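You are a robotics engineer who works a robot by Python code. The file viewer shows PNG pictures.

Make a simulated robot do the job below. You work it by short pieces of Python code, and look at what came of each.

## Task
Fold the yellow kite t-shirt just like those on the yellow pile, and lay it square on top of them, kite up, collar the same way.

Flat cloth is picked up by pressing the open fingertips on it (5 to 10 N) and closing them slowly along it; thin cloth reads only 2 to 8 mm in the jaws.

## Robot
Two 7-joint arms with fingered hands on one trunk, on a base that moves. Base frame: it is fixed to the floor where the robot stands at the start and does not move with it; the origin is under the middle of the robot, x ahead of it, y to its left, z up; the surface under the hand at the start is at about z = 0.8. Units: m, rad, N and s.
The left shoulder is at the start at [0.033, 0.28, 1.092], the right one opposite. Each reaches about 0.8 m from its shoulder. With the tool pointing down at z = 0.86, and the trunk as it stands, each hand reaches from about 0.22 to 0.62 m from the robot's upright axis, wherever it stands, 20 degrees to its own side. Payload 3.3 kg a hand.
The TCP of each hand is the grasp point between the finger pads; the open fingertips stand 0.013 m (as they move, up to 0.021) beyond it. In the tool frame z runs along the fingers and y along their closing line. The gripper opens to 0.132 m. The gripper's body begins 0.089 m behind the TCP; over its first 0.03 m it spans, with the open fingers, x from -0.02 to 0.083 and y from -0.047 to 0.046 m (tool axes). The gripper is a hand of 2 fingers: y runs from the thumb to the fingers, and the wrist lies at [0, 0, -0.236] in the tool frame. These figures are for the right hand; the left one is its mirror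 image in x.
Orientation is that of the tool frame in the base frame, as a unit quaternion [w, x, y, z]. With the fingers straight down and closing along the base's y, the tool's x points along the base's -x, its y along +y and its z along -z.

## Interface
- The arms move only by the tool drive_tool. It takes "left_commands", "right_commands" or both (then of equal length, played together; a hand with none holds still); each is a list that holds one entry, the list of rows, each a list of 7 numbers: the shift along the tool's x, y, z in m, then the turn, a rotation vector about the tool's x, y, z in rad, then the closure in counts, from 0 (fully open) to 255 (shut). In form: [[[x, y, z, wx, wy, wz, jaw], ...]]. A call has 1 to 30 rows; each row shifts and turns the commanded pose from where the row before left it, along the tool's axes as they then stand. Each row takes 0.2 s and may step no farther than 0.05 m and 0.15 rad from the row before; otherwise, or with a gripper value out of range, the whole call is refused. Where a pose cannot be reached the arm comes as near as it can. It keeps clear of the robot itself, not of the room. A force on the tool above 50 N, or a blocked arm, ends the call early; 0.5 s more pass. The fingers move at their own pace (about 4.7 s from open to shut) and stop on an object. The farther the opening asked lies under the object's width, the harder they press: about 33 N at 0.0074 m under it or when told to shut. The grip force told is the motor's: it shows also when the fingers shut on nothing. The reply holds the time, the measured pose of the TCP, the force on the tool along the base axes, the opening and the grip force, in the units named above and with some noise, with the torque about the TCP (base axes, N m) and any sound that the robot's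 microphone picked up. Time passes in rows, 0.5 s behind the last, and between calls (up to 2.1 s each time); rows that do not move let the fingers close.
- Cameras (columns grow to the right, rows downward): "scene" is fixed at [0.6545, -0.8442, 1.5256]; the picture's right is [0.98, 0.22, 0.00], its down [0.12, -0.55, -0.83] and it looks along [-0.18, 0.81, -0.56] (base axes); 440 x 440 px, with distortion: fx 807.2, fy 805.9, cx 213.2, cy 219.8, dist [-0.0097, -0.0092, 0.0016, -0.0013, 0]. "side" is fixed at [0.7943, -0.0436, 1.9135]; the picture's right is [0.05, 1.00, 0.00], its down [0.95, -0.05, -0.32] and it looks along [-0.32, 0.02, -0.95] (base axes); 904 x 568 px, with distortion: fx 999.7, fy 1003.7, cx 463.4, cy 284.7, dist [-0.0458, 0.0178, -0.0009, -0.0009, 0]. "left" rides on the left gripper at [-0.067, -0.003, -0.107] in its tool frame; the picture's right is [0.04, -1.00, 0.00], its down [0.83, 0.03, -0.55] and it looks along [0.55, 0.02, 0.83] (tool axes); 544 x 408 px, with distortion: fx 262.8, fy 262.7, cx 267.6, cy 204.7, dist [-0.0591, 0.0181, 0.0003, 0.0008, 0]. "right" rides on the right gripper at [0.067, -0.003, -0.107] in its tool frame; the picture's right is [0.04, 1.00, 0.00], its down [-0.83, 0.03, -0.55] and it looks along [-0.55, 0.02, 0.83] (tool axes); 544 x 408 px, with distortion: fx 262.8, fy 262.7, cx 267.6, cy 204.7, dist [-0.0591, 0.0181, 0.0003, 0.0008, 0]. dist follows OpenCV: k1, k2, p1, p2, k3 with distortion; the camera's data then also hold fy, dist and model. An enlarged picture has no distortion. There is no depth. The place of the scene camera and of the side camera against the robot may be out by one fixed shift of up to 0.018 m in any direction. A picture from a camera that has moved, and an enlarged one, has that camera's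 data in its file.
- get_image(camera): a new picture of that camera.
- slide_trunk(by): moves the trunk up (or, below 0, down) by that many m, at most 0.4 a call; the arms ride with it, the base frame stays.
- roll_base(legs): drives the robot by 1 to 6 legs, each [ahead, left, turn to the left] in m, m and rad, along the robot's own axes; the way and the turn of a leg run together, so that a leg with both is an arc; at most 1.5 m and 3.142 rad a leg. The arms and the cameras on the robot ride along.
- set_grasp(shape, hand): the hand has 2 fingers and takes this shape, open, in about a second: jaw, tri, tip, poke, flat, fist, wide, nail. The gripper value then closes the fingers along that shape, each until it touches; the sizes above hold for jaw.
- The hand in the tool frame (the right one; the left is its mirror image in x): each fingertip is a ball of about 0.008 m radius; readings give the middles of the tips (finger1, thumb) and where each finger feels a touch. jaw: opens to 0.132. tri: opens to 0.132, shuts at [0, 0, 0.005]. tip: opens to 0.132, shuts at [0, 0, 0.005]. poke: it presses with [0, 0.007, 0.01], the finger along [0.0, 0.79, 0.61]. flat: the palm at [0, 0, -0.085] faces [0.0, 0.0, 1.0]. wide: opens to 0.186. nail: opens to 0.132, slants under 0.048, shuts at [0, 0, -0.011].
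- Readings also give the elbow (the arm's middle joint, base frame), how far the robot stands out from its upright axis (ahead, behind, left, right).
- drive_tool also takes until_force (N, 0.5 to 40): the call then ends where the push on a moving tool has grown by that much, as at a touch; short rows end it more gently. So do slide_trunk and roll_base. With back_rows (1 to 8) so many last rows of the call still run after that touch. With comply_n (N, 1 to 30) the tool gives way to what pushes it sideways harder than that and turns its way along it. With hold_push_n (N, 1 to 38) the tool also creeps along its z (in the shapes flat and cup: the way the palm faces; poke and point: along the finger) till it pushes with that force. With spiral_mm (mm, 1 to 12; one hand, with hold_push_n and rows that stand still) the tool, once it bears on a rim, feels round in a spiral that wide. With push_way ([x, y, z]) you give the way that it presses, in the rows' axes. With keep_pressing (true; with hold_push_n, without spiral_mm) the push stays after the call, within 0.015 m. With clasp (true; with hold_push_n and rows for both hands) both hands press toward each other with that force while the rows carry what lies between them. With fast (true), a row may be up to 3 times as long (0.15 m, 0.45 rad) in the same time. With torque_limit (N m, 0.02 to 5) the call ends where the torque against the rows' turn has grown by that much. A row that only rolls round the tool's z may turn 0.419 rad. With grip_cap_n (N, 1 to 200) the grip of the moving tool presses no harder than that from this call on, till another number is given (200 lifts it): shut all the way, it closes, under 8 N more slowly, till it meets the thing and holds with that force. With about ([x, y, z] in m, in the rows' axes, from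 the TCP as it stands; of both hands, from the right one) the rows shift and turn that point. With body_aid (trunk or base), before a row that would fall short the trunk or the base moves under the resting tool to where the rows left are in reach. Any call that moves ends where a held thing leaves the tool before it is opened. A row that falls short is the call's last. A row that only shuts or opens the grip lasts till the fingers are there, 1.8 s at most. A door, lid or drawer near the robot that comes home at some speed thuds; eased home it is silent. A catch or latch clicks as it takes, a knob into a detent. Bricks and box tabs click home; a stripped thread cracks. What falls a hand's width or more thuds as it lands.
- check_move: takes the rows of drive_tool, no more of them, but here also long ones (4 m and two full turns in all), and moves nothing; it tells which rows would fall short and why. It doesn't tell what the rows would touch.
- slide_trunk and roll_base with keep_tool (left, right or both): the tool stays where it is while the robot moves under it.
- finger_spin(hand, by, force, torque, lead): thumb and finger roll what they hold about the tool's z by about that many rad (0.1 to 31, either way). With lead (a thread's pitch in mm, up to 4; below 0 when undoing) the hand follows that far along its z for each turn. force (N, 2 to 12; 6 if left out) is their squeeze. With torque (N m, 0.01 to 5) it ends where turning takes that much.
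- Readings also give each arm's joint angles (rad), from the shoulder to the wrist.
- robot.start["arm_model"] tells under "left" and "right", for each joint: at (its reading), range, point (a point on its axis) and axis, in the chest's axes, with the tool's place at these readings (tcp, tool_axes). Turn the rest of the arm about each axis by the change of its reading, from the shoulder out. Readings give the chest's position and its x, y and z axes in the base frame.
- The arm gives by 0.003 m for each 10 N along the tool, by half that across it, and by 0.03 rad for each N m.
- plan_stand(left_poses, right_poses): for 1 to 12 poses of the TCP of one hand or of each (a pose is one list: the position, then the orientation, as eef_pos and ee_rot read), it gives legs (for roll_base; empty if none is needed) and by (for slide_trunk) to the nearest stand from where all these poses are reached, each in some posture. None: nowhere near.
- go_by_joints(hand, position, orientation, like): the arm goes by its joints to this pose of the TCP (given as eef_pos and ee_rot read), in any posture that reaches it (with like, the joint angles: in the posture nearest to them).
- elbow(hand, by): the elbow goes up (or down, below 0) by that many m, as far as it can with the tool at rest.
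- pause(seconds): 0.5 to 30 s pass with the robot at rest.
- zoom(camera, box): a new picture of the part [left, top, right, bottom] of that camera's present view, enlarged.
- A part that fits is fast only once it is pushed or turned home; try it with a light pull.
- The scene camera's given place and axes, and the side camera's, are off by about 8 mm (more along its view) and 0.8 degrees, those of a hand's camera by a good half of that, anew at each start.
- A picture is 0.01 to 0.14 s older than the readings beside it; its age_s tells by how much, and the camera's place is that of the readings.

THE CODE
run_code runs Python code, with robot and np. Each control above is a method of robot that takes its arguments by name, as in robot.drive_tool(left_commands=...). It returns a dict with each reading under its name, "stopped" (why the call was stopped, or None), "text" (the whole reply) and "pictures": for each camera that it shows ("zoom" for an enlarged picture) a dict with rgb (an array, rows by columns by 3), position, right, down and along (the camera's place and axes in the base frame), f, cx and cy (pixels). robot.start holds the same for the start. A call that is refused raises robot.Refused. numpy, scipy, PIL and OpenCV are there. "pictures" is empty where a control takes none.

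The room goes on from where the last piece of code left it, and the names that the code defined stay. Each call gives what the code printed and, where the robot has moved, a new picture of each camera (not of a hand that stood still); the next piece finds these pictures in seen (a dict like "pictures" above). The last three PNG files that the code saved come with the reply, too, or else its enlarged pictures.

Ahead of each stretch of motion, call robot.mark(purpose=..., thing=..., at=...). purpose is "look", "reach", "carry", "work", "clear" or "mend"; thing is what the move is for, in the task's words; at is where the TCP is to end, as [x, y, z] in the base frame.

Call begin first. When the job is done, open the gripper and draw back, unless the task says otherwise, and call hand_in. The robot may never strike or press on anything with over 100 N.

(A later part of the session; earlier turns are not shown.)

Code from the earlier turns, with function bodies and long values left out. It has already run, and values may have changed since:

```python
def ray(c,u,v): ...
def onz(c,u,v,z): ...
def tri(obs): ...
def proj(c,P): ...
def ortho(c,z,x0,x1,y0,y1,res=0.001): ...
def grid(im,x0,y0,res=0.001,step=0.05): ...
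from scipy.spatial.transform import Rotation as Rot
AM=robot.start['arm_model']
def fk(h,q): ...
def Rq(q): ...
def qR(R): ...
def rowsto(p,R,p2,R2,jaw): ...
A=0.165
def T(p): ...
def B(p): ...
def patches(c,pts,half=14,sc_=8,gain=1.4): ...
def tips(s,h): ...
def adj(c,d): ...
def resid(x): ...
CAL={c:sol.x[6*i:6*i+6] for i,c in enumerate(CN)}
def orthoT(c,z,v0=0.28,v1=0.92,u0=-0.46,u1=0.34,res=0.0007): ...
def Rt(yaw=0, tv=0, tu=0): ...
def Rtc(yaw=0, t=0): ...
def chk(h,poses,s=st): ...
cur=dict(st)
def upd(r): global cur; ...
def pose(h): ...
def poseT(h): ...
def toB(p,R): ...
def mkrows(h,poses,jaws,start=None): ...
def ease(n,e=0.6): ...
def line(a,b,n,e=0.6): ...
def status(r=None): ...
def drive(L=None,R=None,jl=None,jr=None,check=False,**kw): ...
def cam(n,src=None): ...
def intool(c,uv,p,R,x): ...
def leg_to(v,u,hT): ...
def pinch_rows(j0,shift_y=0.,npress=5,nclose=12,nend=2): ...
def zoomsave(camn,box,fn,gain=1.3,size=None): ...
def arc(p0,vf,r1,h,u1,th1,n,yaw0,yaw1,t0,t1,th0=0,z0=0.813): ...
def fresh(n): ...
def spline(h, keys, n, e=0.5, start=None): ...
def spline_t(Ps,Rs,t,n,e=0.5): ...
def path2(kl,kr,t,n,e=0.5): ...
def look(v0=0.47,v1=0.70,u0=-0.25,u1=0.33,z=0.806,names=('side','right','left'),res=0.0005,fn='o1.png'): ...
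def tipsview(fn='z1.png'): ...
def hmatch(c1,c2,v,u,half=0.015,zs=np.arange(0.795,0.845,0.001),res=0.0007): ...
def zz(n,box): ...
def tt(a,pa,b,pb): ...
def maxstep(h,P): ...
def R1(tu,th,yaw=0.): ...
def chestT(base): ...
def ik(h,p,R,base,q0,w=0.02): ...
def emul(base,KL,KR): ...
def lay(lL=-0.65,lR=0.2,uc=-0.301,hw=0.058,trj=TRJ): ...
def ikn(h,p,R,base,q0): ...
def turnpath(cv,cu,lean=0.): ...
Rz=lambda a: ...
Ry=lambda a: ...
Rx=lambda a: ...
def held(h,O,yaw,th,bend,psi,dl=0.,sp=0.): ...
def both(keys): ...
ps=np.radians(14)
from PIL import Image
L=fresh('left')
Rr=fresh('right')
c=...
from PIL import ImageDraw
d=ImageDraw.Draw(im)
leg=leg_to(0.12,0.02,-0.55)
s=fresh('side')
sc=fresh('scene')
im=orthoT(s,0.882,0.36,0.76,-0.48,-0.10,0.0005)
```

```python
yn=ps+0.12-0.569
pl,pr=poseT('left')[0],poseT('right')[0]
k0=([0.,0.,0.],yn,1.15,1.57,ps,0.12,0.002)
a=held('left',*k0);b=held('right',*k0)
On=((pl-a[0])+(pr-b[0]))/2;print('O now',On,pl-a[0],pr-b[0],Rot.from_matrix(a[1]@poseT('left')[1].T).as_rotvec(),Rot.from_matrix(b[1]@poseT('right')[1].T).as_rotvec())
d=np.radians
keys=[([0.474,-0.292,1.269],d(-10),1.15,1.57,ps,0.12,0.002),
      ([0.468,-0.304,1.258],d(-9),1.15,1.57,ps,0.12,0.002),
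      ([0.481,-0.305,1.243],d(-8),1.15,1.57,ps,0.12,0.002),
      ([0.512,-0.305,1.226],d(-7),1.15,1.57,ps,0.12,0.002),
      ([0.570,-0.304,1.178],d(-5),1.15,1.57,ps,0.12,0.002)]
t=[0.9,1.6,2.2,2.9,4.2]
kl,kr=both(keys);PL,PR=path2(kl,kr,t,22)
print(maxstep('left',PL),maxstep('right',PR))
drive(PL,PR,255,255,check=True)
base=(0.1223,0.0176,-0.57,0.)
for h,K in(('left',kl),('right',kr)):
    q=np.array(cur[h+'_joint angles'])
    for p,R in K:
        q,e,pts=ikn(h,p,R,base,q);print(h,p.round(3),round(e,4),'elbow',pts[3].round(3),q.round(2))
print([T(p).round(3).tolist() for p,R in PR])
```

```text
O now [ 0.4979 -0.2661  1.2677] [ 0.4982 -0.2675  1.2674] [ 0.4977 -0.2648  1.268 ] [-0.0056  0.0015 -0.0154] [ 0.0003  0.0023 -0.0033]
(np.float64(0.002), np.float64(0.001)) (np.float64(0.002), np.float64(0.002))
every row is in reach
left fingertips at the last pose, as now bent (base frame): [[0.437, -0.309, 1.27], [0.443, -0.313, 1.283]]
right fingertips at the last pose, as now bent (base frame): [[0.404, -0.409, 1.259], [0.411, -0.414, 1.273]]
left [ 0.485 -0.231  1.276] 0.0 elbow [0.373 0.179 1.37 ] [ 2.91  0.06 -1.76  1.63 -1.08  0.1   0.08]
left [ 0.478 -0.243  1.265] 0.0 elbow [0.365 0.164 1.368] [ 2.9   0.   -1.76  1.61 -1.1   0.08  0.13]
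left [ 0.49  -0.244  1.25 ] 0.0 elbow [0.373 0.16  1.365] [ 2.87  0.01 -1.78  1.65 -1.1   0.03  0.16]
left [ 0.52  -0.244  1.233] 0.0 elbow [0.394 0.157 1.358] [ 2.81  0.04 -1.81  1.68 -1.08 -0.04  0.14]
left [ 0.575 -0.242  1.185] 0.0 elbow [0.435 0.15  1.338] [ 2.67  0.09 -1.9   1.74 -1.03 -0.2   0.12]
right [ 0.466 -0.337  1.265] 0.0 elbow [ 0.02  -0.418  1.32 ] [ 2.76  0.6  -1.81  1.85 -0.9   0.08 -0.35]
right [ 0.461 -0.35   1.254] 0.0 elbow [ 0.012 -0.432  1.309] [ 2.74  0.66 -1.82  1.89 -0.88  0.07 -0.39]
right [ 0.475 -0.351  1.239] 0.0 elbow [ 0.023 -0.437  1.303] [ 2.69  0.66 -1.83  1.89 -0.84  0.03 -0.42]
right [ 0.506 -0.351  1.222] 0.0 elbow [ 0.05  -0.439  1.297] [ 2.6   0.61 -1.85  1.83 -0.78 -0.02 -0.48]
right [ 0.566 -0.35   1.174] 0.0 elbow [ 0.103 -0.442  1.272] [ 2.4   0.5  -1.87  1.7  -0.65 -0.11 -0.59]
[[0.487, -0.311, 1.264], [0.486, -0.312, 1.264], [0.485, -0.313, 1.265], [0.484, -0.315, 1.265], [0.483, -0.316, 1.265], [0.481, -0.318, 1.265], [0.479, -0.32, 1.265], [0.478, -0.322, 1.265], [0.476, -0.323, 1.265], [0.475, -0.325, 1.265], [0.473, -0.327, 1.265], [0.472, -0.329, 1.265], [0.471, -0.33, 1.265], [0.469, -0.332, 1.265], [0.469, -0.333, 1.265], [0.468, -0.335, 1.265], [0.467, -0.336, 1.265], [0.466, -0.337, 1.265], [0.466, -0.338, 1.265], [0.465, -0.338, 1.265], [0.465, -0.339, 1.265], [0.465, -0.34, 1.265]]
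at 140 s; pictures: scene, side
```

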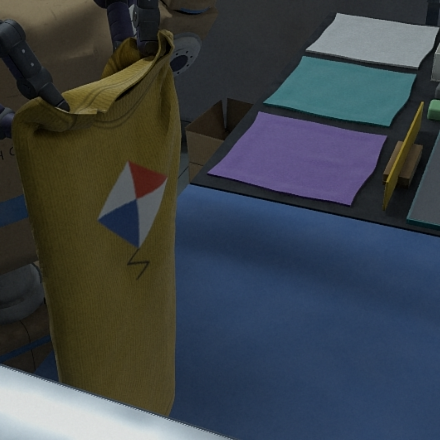

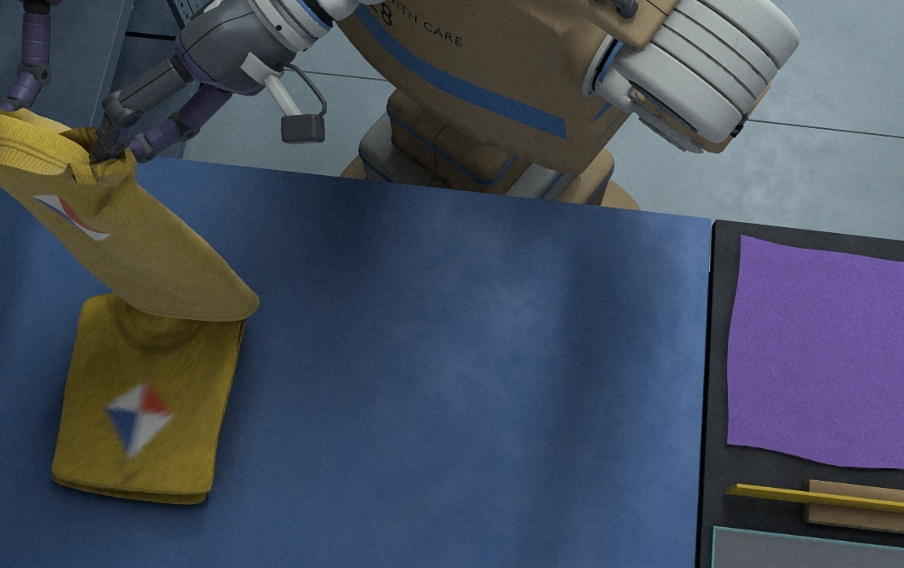

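```python
ims=[]
for i in range(8):
    r=robot.get_image(camera='side');s=adj(r['pictures']['side'],CAL['side'])
    im=np.array(orthoT(s,0.882,0.44,0.58,-0.40,-0.14,0.0007));ims.append(im);print(r.get('time_s'))
Image.fromarray(np.vstack([np.hstack(ims[:4]),np.hstack(ims[4:])])).save('o.png')
```

```text
None
None
None
None
None
None
None
None
at 140 s; pictures: o.png
```

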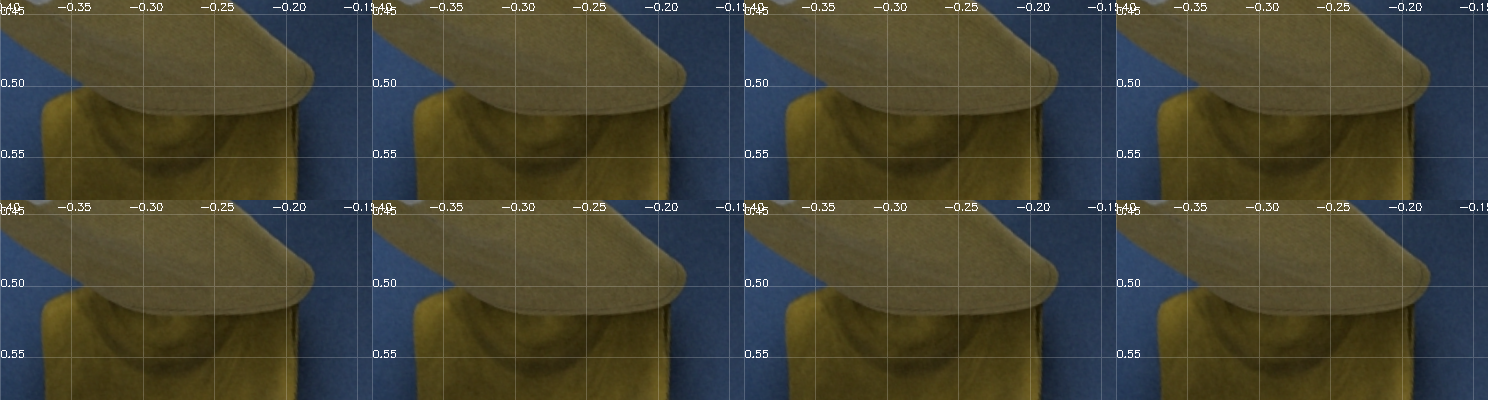

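```python
ims=[]
for i in range(4):
    r=upd(robot.pause(seconds=0.5));print(r['time_s']);s=fresh('side')
    ims.append(np.array(orthoT(s,0.882,0.44,0.58,-0.40,-0.14,0.0007)))
Image.fromarray(np.hstack(ims)).save('o.png')
```

```text
140.1
140.6
141.1
141.6
at 142 s; pictures: scene, side, o.png
```

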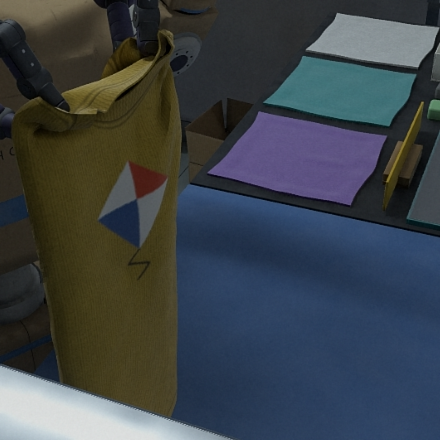

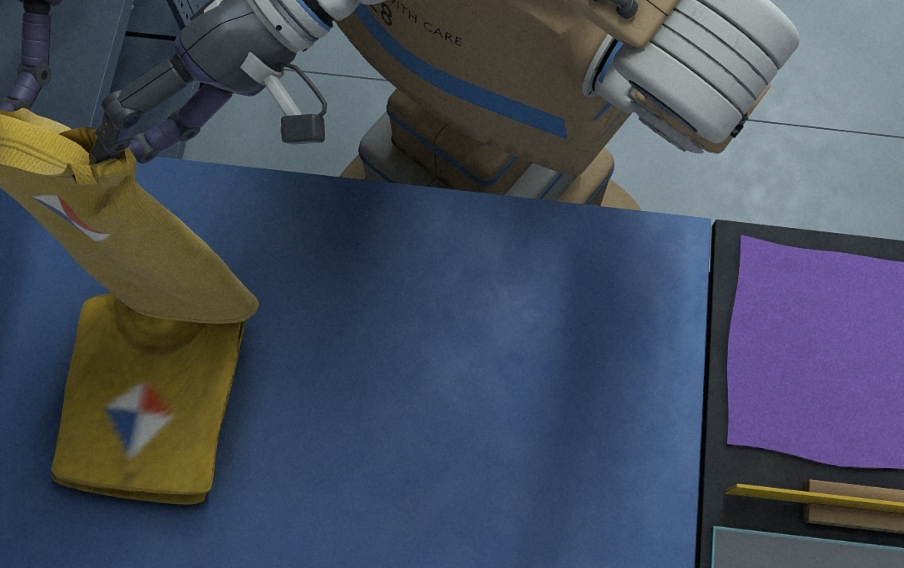

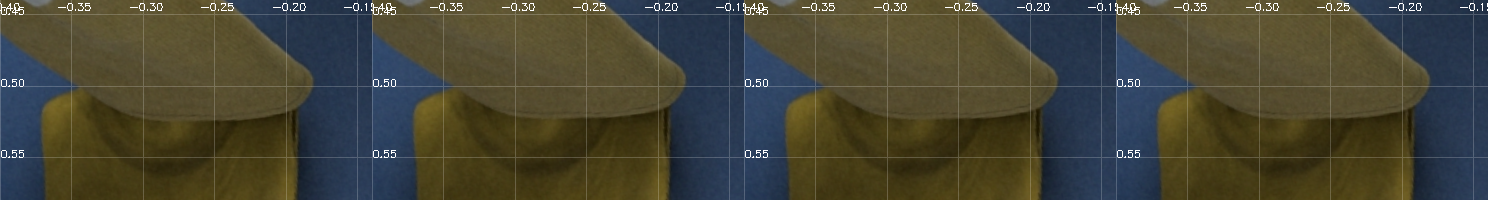

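```python
keys=[([0.472,-0.294,1.265],d(-10.5),1.15,1.57,ps,0.12,0.002),
      ([0.465,-0.304,1.255],d(-9.5),1.15,1.57,ps,0.12,0.002),
      ([0.477,-0.305,1.241],d(-8.5),1.15,1.57,ps,0.12,0.002),
      ([0.508,-0.305,1.224],d(-7.5),1.15,1.57,ps,0.12,0.002),
      ([0.566,-0.304,1.175],d(-5.5),1.15,1.57,ps,0.12,0.002)]
t=np.array([1.1,1.9,2.6,3.3,4.6]);t=t/t[-1]
kl,kr=both(keys);PL,PR=path2(kl,kr,t,26)
print(maxstep('left',PL),maxstep('right',PR))
tx=drive(PL,PR,255,255,check=True)
if 'short' not in tx:
    robot.mark(purpose="carry",thing="yellow kite t-shirt",at=[float(x) for x in B(keys[-1][0])])
    drive(PL,PR,255,255);status()
    s=fresh('side');im=orthoT(s,0.862,0.40,0.76,-0.46,-0.12,0.0005);Image.fromarray(np.array(im)).save('o.png')
```

```text
(np.float64(0.012), np.float64(0.006)) (np.float64(0.012), np.float64(0.006))
every row is in reach
left fingertips at the last pose, as now bent (base frame): [[0.523, -0.334, 1.176], [0.529, -0.337, 1.189]]
right fingertips at the last pose, as now bent (base frame): [[0.498, -0.436, 1.165], [0.504, -0.44, 1.179]]
t 147.9 stopped None base [0.1236, -0.0027, -0.735] chest [0.1353, -0.015, 1.0925]
left T [ 0.5721 -0.2429  1.1822] z-axis [ 0.63 -0.67 -0.38] F [-0.6  0.  -0.2] gap 0.0092 grip 33.3 elbow [0.459 0.146 1.32 ] 
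   q [2.543, 0.129, -1.712, 1.744, -1.199, -0.293, 0.063] tips [[0.0003, 0.0064, 0.0017], [0.0004, -0.0092, 0.0036]]
right T [ 0.563  -0.3498  1.171 ] z-axis [ 0.92  0.01 -0.38] F [ 0.6 -0.4 -0.3] gap 0.0116 grip 32.9 elbow [ 0.104 -0.447  1.268] 
   q [2.379, 0.524, -1.801, 1.737, -0.717, -0.15, -0.586] tips [[-0.0001, 0.0067, 0.0019], [0.0004, -0.0096, 0.0033]]
at 148 s; pictures: scene, right, left, side, o.png
```

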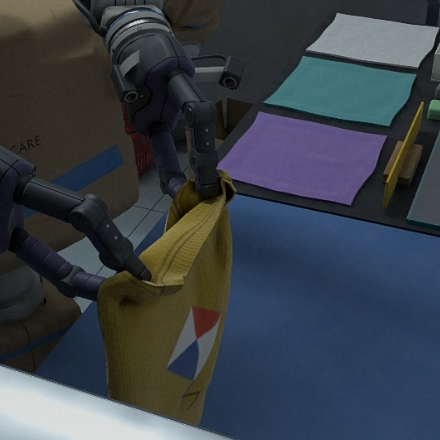

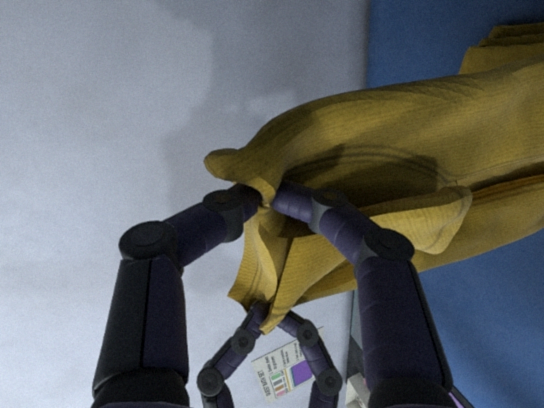

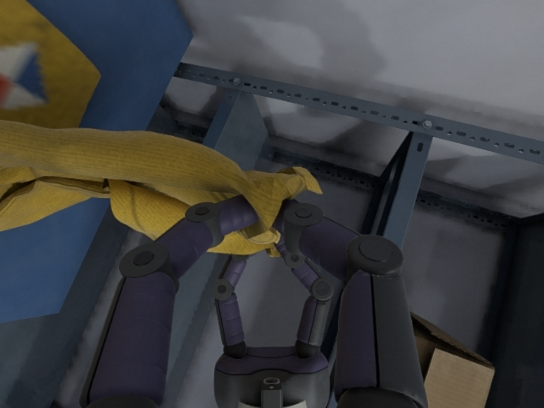

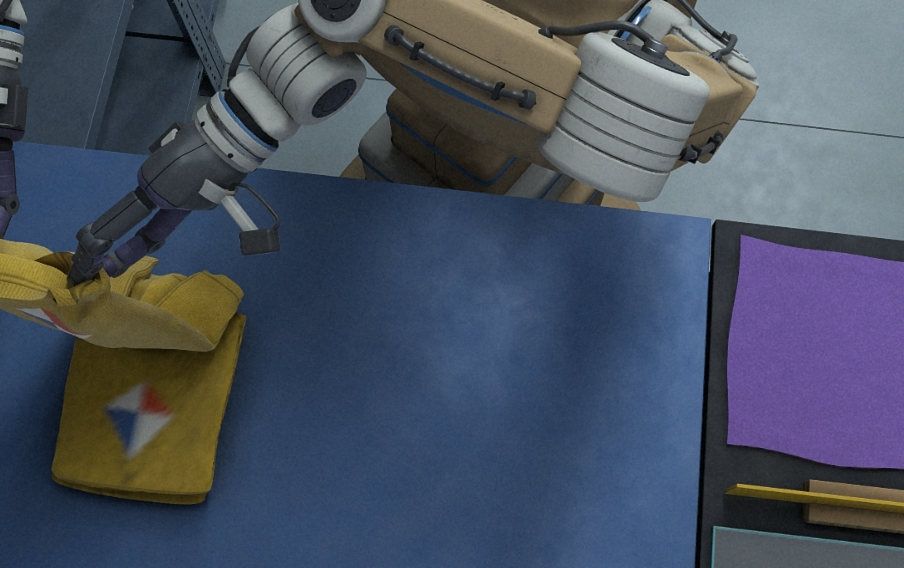

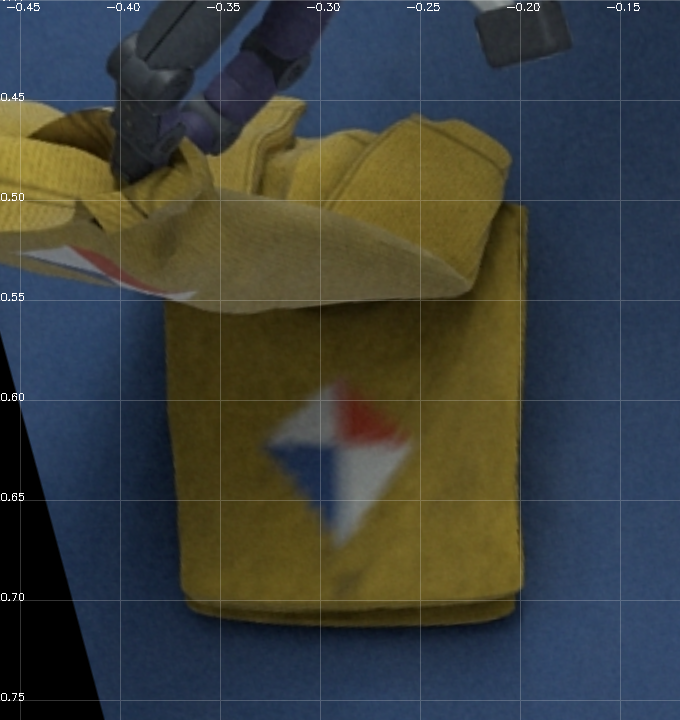

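```python
zoomsave('side',[40,230,280,390],'z1.png',1.4,(1200,800))
L=fresh('left');Rr=fresh('right')
Image.fromarray(np.clip(np.hstack([L['rgb'][50:300,0:280],Rr['rgb'][0:250,264:544]])*1.4,0,255).astype(np.uint8)).resize((1400,625)).save('h.png')
```

```text
at 148 s; pictures: z1.png, h.png
```

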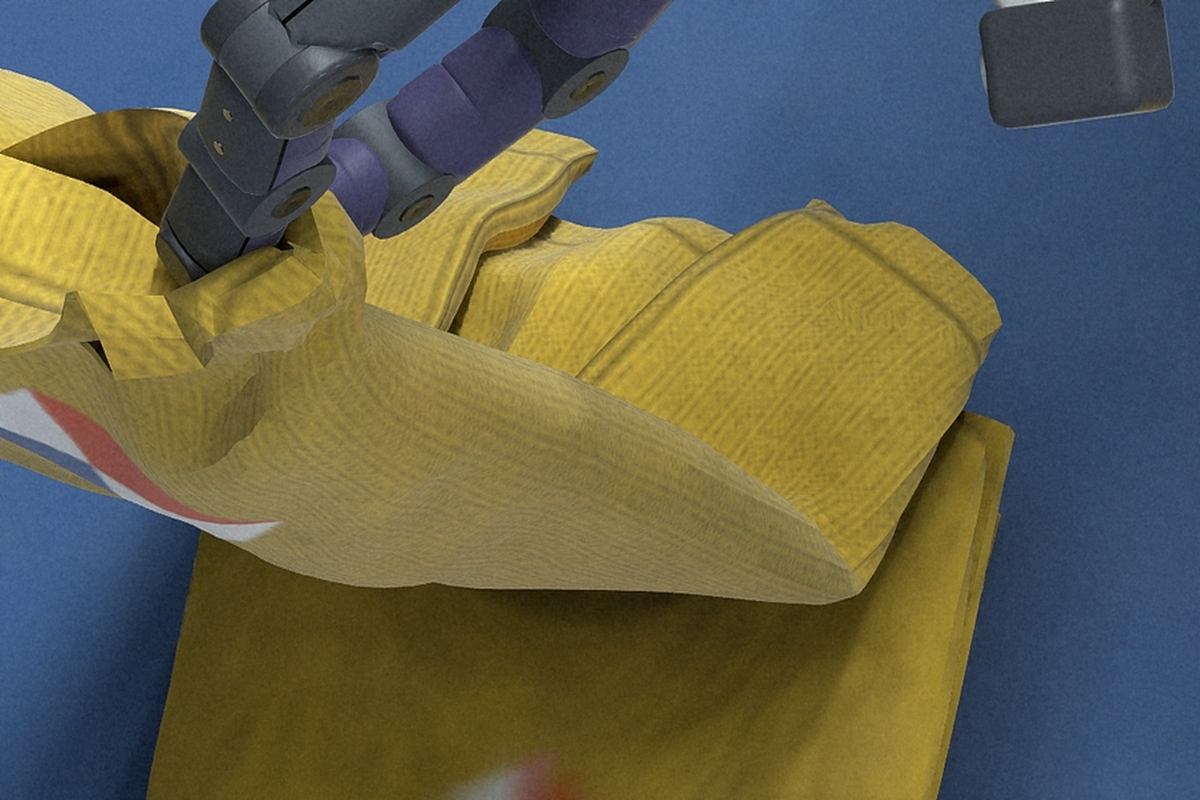

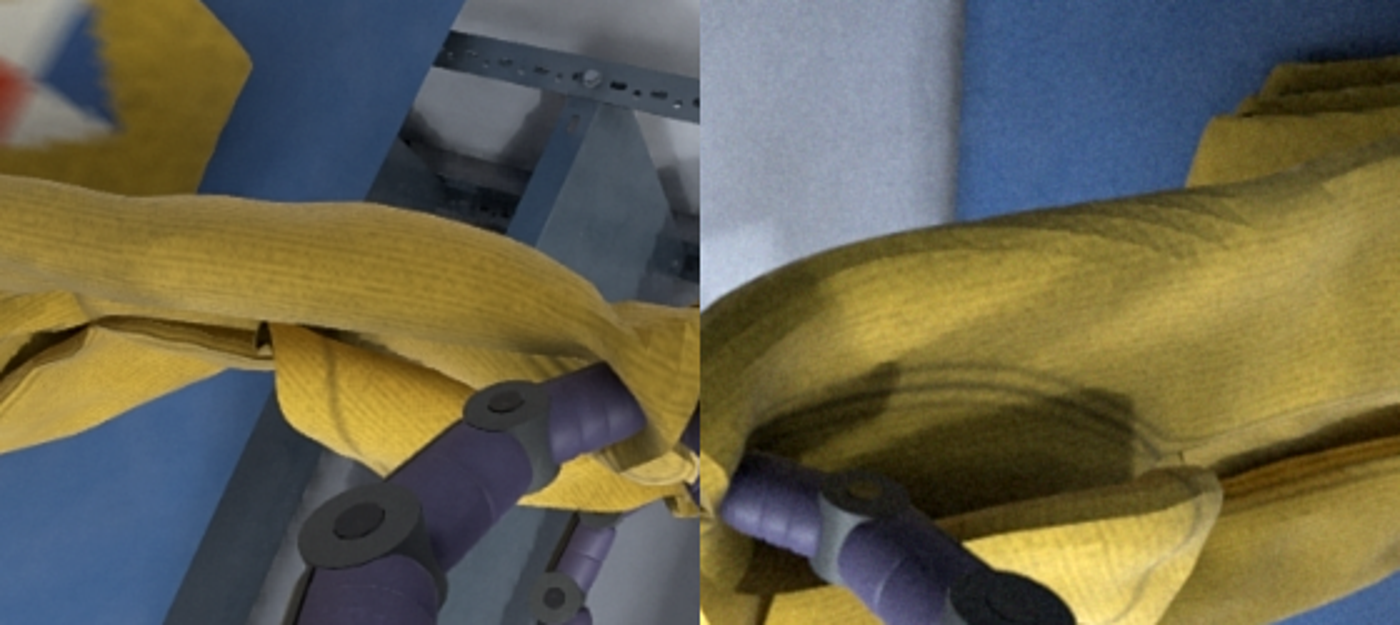

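```python
keys=[([0.596,-0.302,1.172],d(-3),1.15,1.57,ps,0.12,0.002)]
kl,kr=both(keys);PL,PR=path2(kl,kr,[1.],6)
robot.mark(purpose="carry",thing="yellow kite t-shirt",at=[float(x) for x in B(keys[-1][0])])
drive(PL,PR,255,255);status()
s=fresh('side');im=orthoT(s,0.865,0.40,0.76,-0.46,-0.12,0.0005);Image.fromarray(np.array(im)).save('o.png')
_=zoomsave('side',[40,240,280,400],'z1.png',1.4,(1200,800))
```

```text
t 149.9 stopped None base [0.1236, -0.0027, -0.735] chest [0.1355, -0.015, 1.0925]
left T [ 0.5991 -0.2402  1.1793] z-axis [ 0.67 -0.64 -0.38] F [-0.1 -0.3 -0.1] gap 0.0092 grip 32.6 elbow [0.467 0.145 1.314] 
   q [2.515, 0.136, -1.745, 1.693, -1.196, -0.311, 0.033] tips [[0.0003, 0.0064, 0.0017], [0.0004, -0.0092, 0.0036]]
right T [ 0.5936 -0.3477  1.1688] z-axis [ 0.93  0.05 -0.37] F [ 0.5 -0.6 -0.3] gap 0.0116 grip 32.9 elbow [ 0.125 -0.442  1.258] 
   q [2.314, 0.466, -1.805, 1.599, -0.639, -0.098, -0.689] tips [[-0.0001, 0.0067, 0.0019], [0.0004, -0.0096, 0.0033]]
at 150 s; pictures: scene, right, left, side, o.png, z1.png
```

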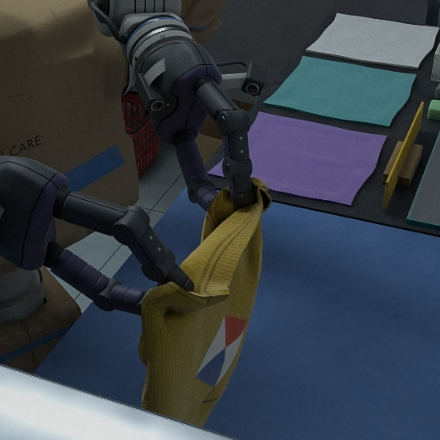

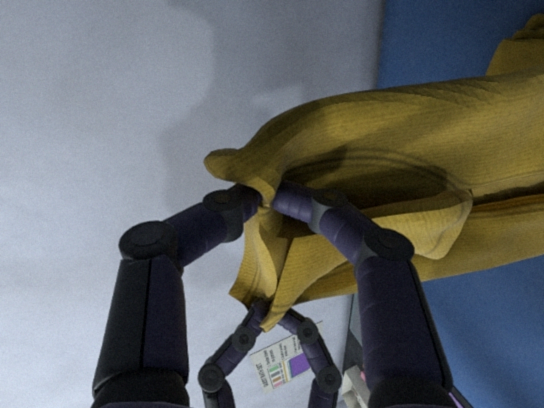

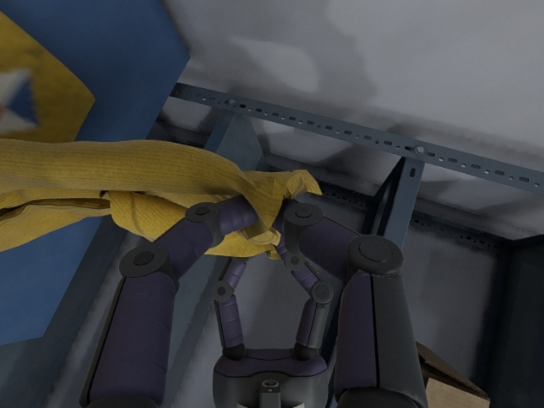

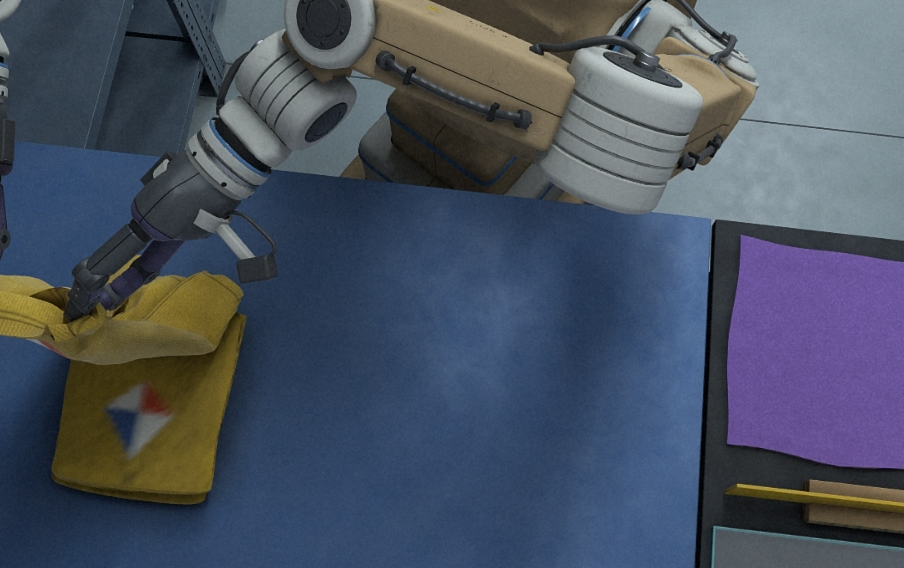

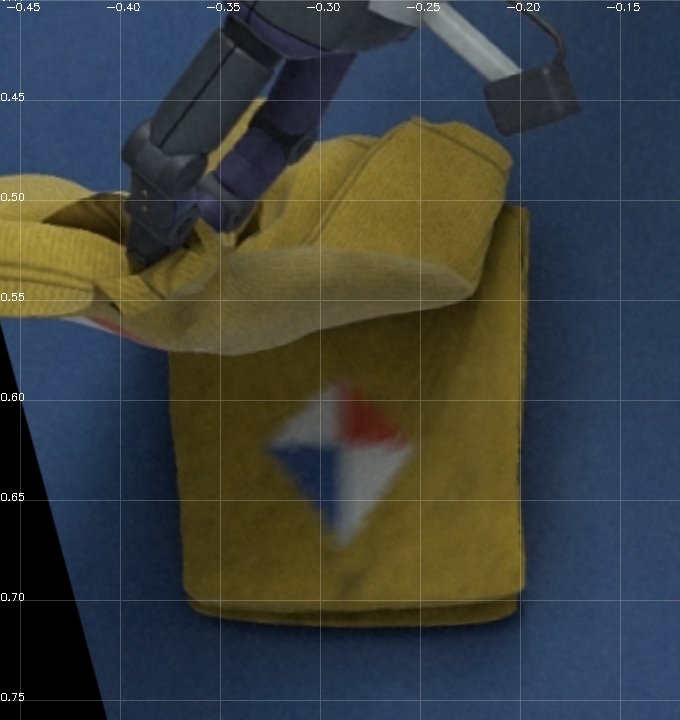

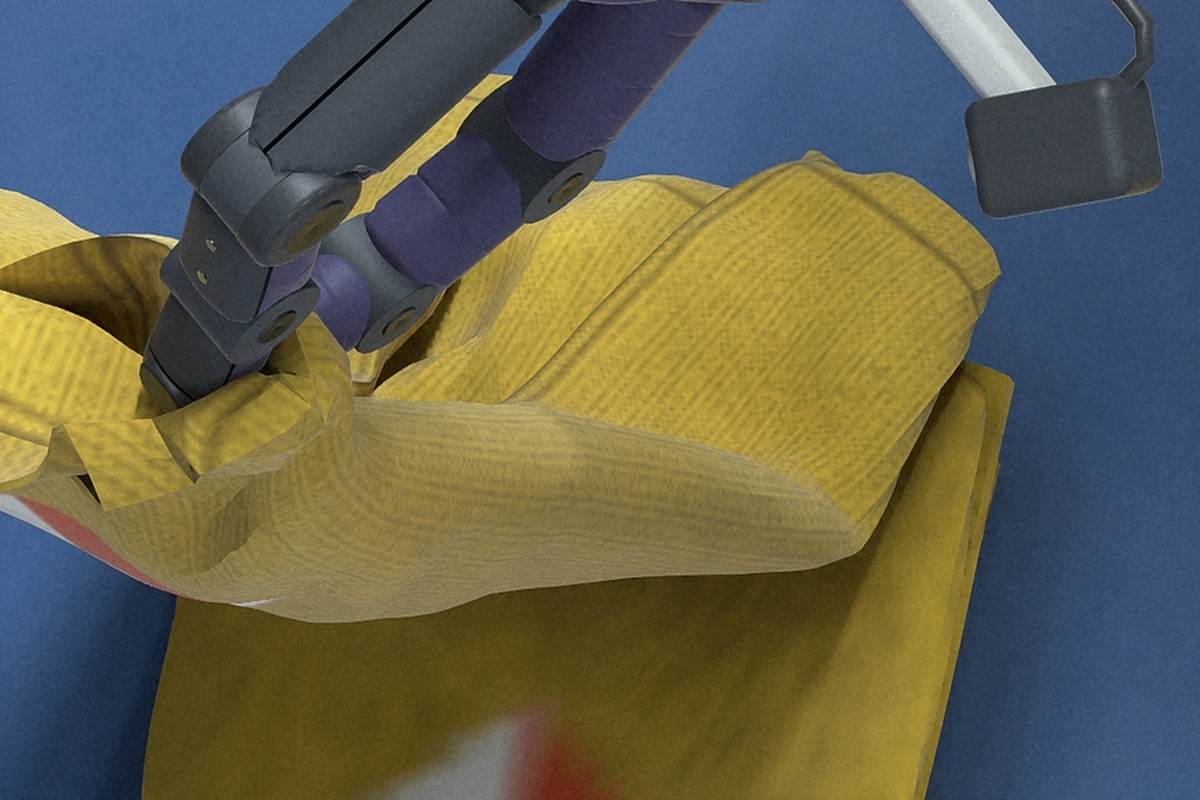

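```python
keys=[([0.603,-0.301,1.190],d(-2),1.15,1.57,ps,0.12,0.002)]
kl,kr=both(keys);PL,PR=path2(kl,kr,[1.],5)
robot.mark(purpose="carry",thing="yellow kite t-shirt",at=[float(x) for x in B(keys[-1][0])])
drive(PL,PR,255,255);status()
s=fresh('side');im=orthoT(s,0.865,0.40,0.76,-0.46,-0.12,0.0005);Image.fromarray(np.array(im)).save('o.png')
_=zoomsave('side',[40,240,280,400],'z1.png',1.4,(1200,800))
```

```text
t 151.7 stopped None base [0.1236, -0.0027, -0.735] chest [0.1356, -0.015, 1.0924]
left T [ 0.6055 -0.2397  1.1975] z-axis [ 0.67 -0.64 -0.38] F [-0.1 -0.5  0. ] gap 0.0092 grip 33.4 elbow [0.463 0.147 1.318] 
   q [2.532, 0.136, -1.737, 1.623, -1.196, -0.265, -0.024] tips [[0.0003, 0.0064, 0.0017], [0.0004, -0.0092, 0.0036]]
right T [ 0.6013 -0.3463  1.1861] z-axis [ 0.92  0.07 -0.38] F [ 0.6 -0.2 -0.5] gap 0.0116 grip 32.9 elbow [ 0.131 -0.433  1.265] 
   q [2.33, 0.426, -1.794, 1.499, -0.653, -0.014, -0.717] tips [[-0.0001, 0.0067, 0.0019], [0.0004, -0.0096, 0.0033]]
at 152 s; pictures: scene, right, left, side, o.png, z1.png
```

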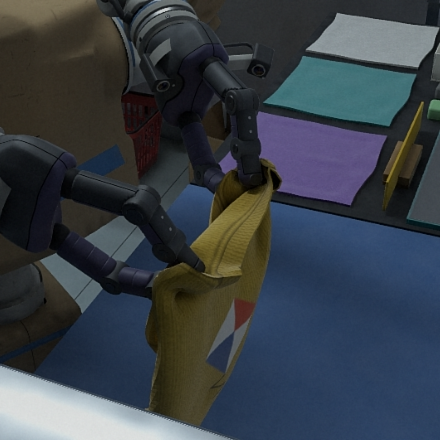

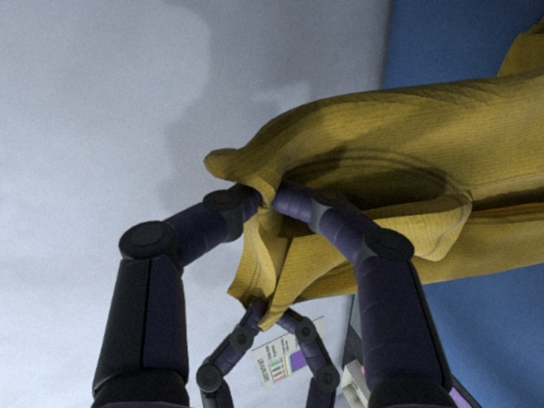

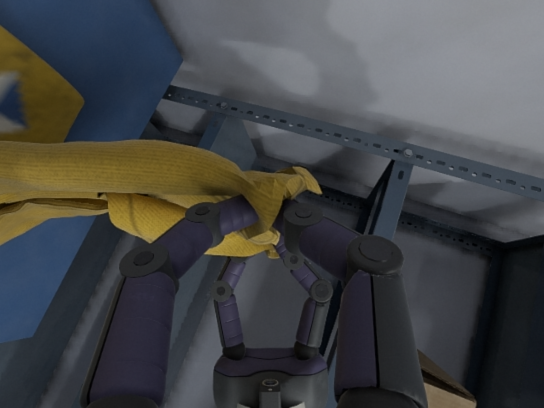

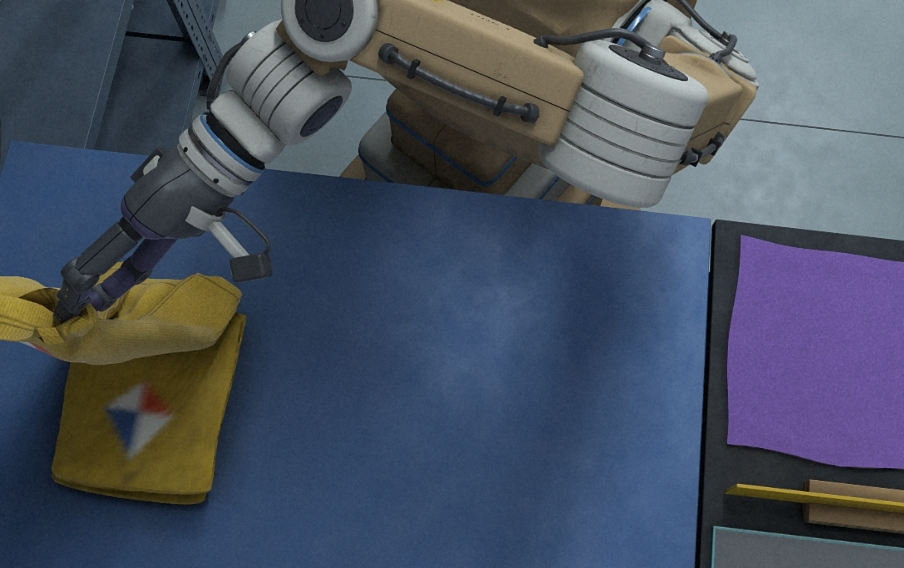

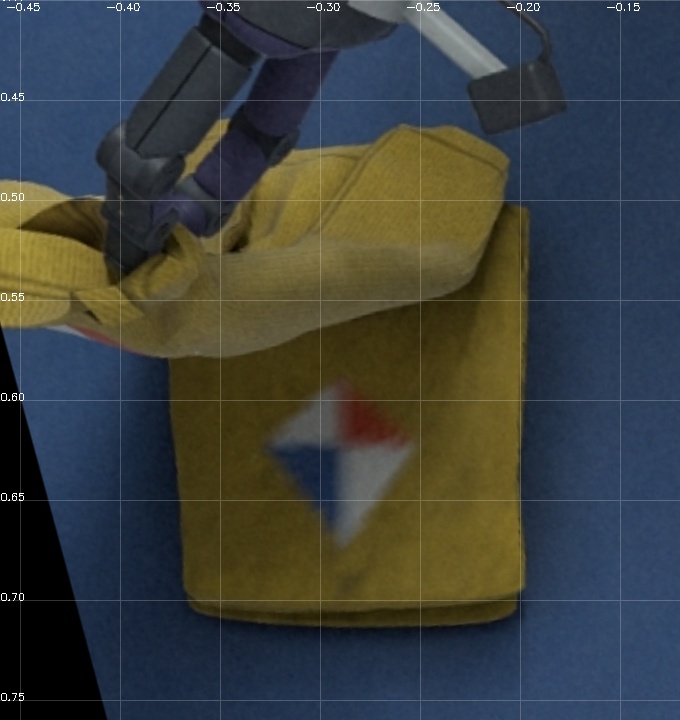

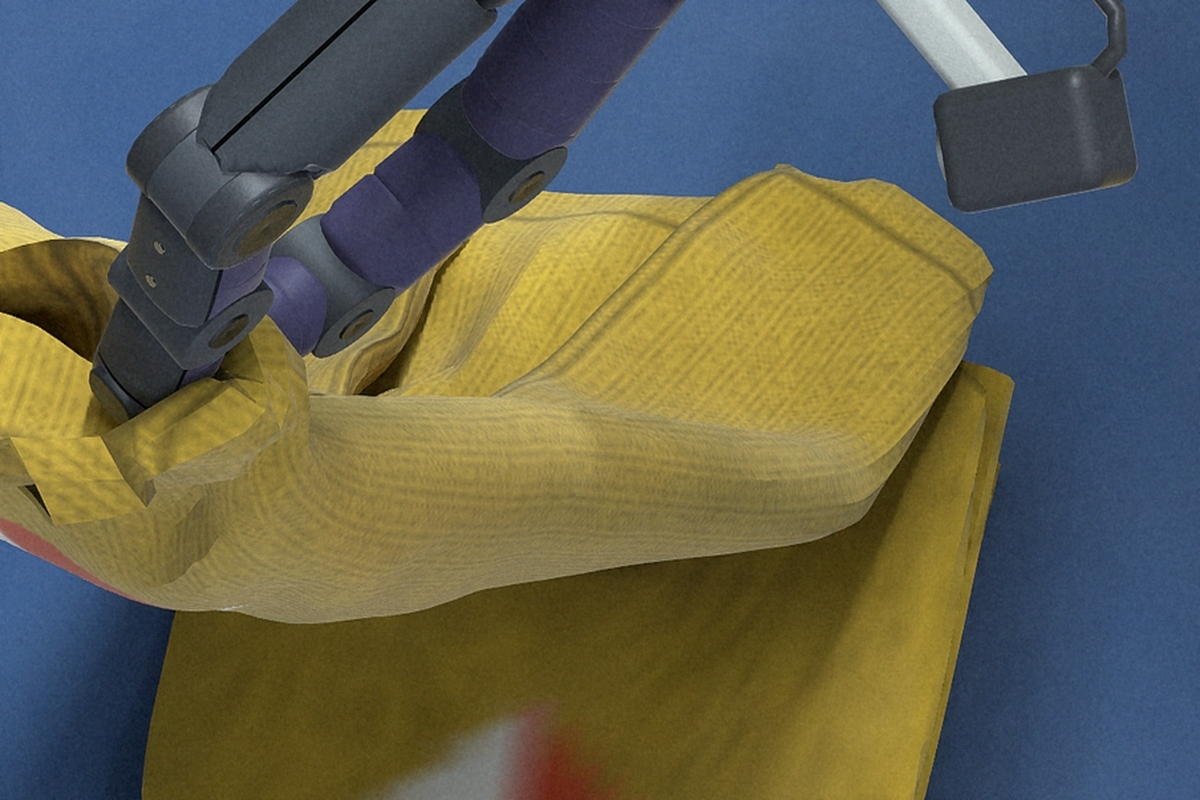

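```python
keys=[([0.630,-0.300,1.190],d(-1),1.15,1.57,ps,0.12,0.002)]
kl,kr=both(keys);PL,PR=path2(kl,kr,[1.],5)
robot.mark(purpose="carry",thing="yellow kite t-shirt",at=[float(x) for x in B(keys[-1][0])])
drive(PL,PR,255,255);status()
s=fresh('side');im=orthoT(s,0.865,0.40,0.76,-0.46,-0.12,0.0005);Image.fromarray(np.array(im)).save('o.png')
_=zoomsave('side',[40,240,280,400],'z1.png',1.4,(1200,800))
```

```text
t 153.7 stopped None base [0.1236, -0.0027, -0.735] chest [0.1358, -0.0151, 1.0924]
left T [ 0.6317 -0.238   1.1967] z-axis [ 0.69 -0.62 -0.38] F [-0.3 -0.1 -0.3] gap 0.0092 grip 32.6 elbow [0.471 0.147 1.312] 
   q [2.506, 0.152, -1.766, 1.567, -1.166, -0.274, -0.094] tips [[0.0003, 0.0064, 0.0017], [0.0004, -0.0092, 0.0036]]
right T [ 0.6297 -0.3467  1.186 ] z-axis [ 0.92  0.07 -0.37] F [ 0.6  0.1 -0.5] gap 0.0116 grip 32.8 elbow [ 0.154 -0.421  1.259] 
   q [2.288, 0.346, -1.805, 1.354, -0.614, 0.024, -0.771] tips [[-0.0001, 0.0067, 0.0019], [0.0004, -0.0096, 0.0033]]
at 154 s; pictures: scene, right, left, side, o.png, z1.png
```

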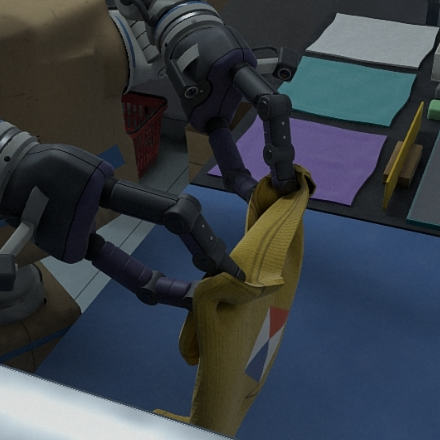

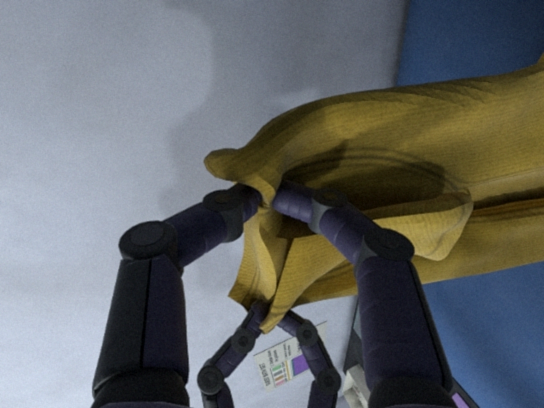

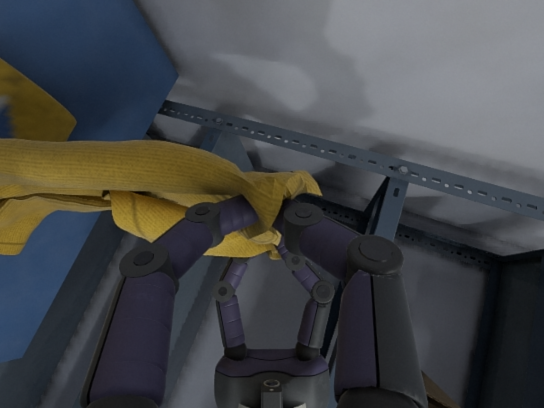

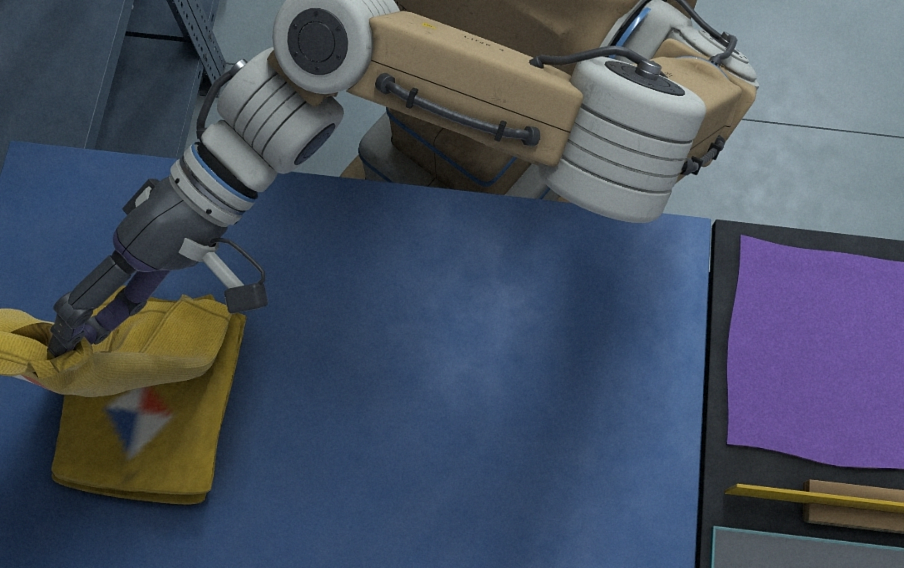

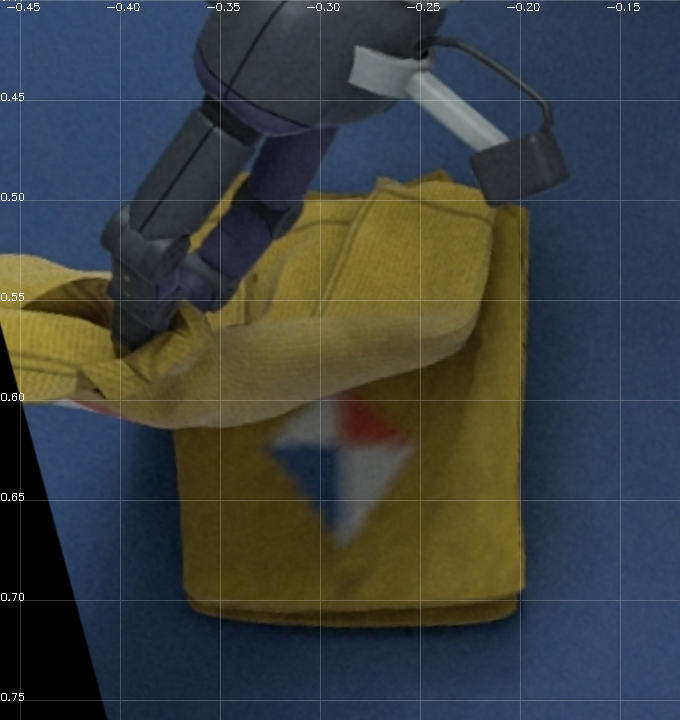

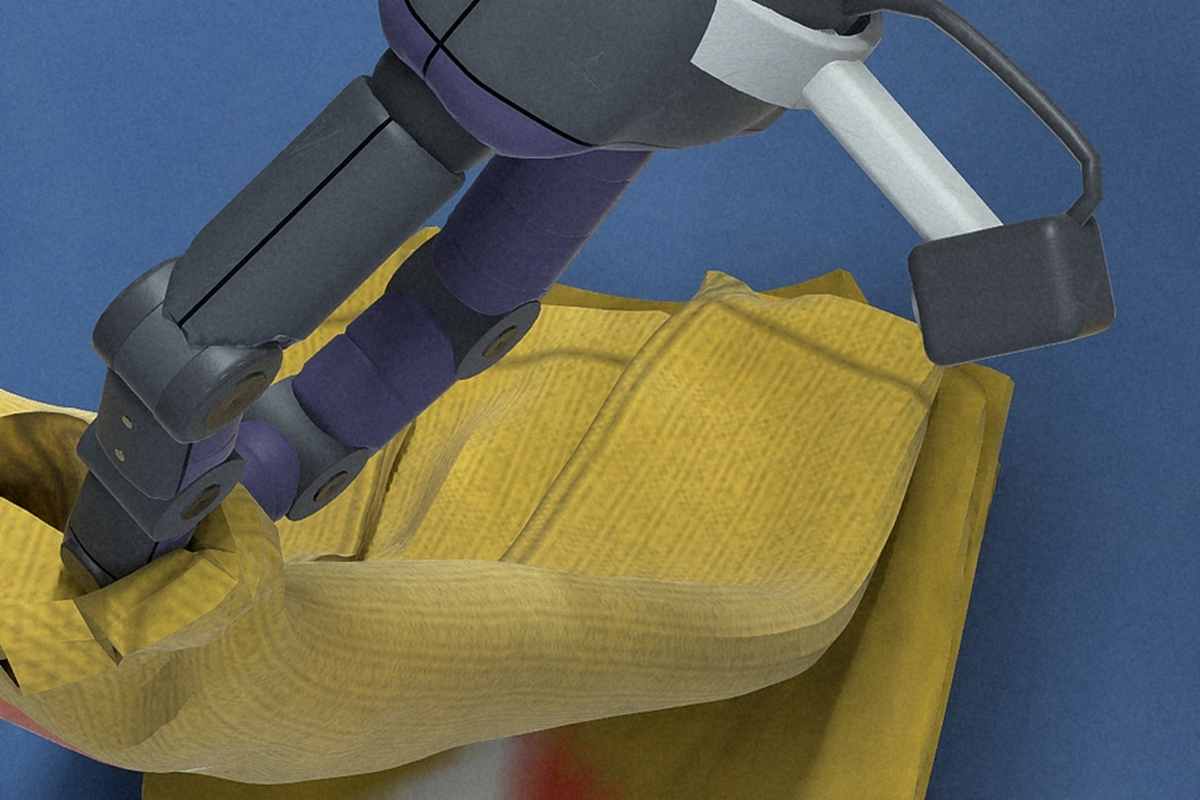

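```python
keysA=[([0.660,-0.300,1.130],d(0),1.15,1.57,ps,0.12,0.002),
       ([0.682,-0.300,1.058],d(0),1.15,1.60,ps,0.12,0.002)]
keysB=[([0.655,-0.300,1.025],d(0),1.15,1.9,d(13),0.12,0.002),
       ([0.605,-0.300,0.990],d(0),1.10,2.3,d(12),0.12,0.002),
       ([0.562,-0.300,0.948],d(0),1.0,2.75,d(11),0.12,0.002),
       ([0.538,-0.300,0.912],d(0),0.85,3.1,d(10),0.12,0.002)]
kl,kr=both(keysA+keysB)
for h,K in(('left',kl),('right',kr)):
    q=np.array(cur[h+'_joint angles'])
    for p,R in K:
        q,e,pts=ikn(h,p,R,base,q);print(h,p.round(3),round(e,4),'elbow',pts[3].round(3),q.round(2),'z',R[:,2].round(2),'y',R[:,1].round(2))
PL,PR=path2(kl,kr,np.array([1,2,2.7,3.5,4.3,5])/5,28)
print(maxstep('left',PL),maxstep('right',PR))
tx=drive(PL,PR,255,255,check=True)
print(AM['left']['range'],AM['right']['range'])
```

```text
left [ 0.66  -0.238  1.137] 0.0 elbow [0.48  0.14  1.303] [ 2.49  0.14 -2.01  1.66 -0.96 -0.35  0.01] z [ 0.7  -0.61 -0.38] y [-0.4   0.11 -0.91]
left [ 0.682 -0.238  1.065] 0.0 elbow [0.51  0.13  1.268] [ 2.33  0.16 -2.09  1.71 -0.87 -0.53 -0.  ] z [ 0.7  -0.61 -0.38] y [-0.4   0.11 -0.91]
left [ 0.653 -0.238  1.031] 0.0 elbow [0.501 0.107 1.263] [ 2.31  0.08 -2.12  1.81 -0.94 -0.64  0.19] z [ 0.7  -0.61 -0.37] y [-0.4   0.09 -0.91]
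left [ 0.602 -0.238  0.994] 0.0 elbow [0.473 0.07  1.262] [ 2.32 -0.08 -2.13  1.91 -1.08 -0.67  0.54] z [ 0.69 -0.61 -0.4 ] y [-0.45  0.07 -0.89]
left [ 0.558 -0.238  0.95 ] 0.0 elbow [0.451 0.039 1.249] [ 2.29 -0.21 -2.14  1.96 -1.14 -0.67  0.8 ] z [ 0.65 -0.61 -0.45] y [-0.54  0.06 -0.84]
left [ 0.535 -0.238  0.912] 0.0 elbow [0.459 0.034 1.235] [ 2.22 -0.21 -2.13  1.96 -1.08 -0.65  0.86] z [ 0.58 -0.61 -0.54] y [-0.66  0.04 -0.75]
right [ 0.66  -0.346  1.126] 0.0001 elbow [ 0.184 -0.421  1.224] [ 2.14  0.29 -1.85  1.27 -0.48 -0.01 -0.85] z [ 0.92  0.1  -0.38] y [-0.39  0.14 -0.91]
right [ 0.682 -0.346  1.054] 0.0001 elbow [ 0.206 -0.423  1.182] [ 1.98  0.25 -1.89  1.23 -0.36 -0.09 -0.92] z [ 0.92  0.1  -0.38] y [-0.39  0.14 -0.91]
right [ 0.656 -0.346  1.022] 0.0001 elbow [ 0.189 -0.444  1.173] [ 1.96  0.34 -1.94  1.42 -0.3  -0.2  -0.94] z [ 0.92  0.1  -0.38] y [-0.39  0.12 -0.91]
right [ 0.606 -0.346  0.988] 0.0001 elbow [ 0.159 -0.467  1.173] [ 1.98  0.47 -1.98  1.67 -0.31 -0.3  -0.93] z [ 0.9   0.1  -0.43] y [-0.44  0.1  -0.89]
right [ 0.563 -0.346  0.947] 0.0001 elbow [ 0.142 -0.479  1.171] [ 1.99  0.54 -2.03  1.81 -0.37 -0.33 -0.91] z [ 0.85  0.1  -0.52] y [-0.53  0.08 -0.84]
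right [ 0.539 -0.346  0.912] 0.0001 elbow [ 0.145 -0.476  1.176] [ 2.    0.52 -2.05  1.82 -0.49 -0.25 -0.86] z [ 0.76  0.1  -0.65] y [-0.65  0.07 -0.76]
(np.float64(0.018), np.float64(0.034)) (np.float64(0.017), np.float64(0.034))
every row is in reach
left fingertips at the last pose, as now bent (base frame): [[0.484, -0.323, 0.907], [0.494, -0.325, 0.918]]
right fingertips at the last pose, as now bent (base frame): [[0.471, -0.43, 0.906], [0.482, -0.432, 0.918]]
[[-1.15192, 2.96706], [-0.40143, 2.56563], [-2.56563, 2.56563], [0.03491, 2.51327], [-1.46608, 1.46608], [-2.00713, 2.00713], [-3.00197, 3.00197]] [[-1.15192, 2.96706], [-0.40143, 2.56563], [-2.56563, 2.56563], [0.03491, 2.51327], [-1.46608, 1.46608], [-2.00713, 2.00713], [-3.00197, 3.00197]]
at 154 s; pictures: scene, side
```

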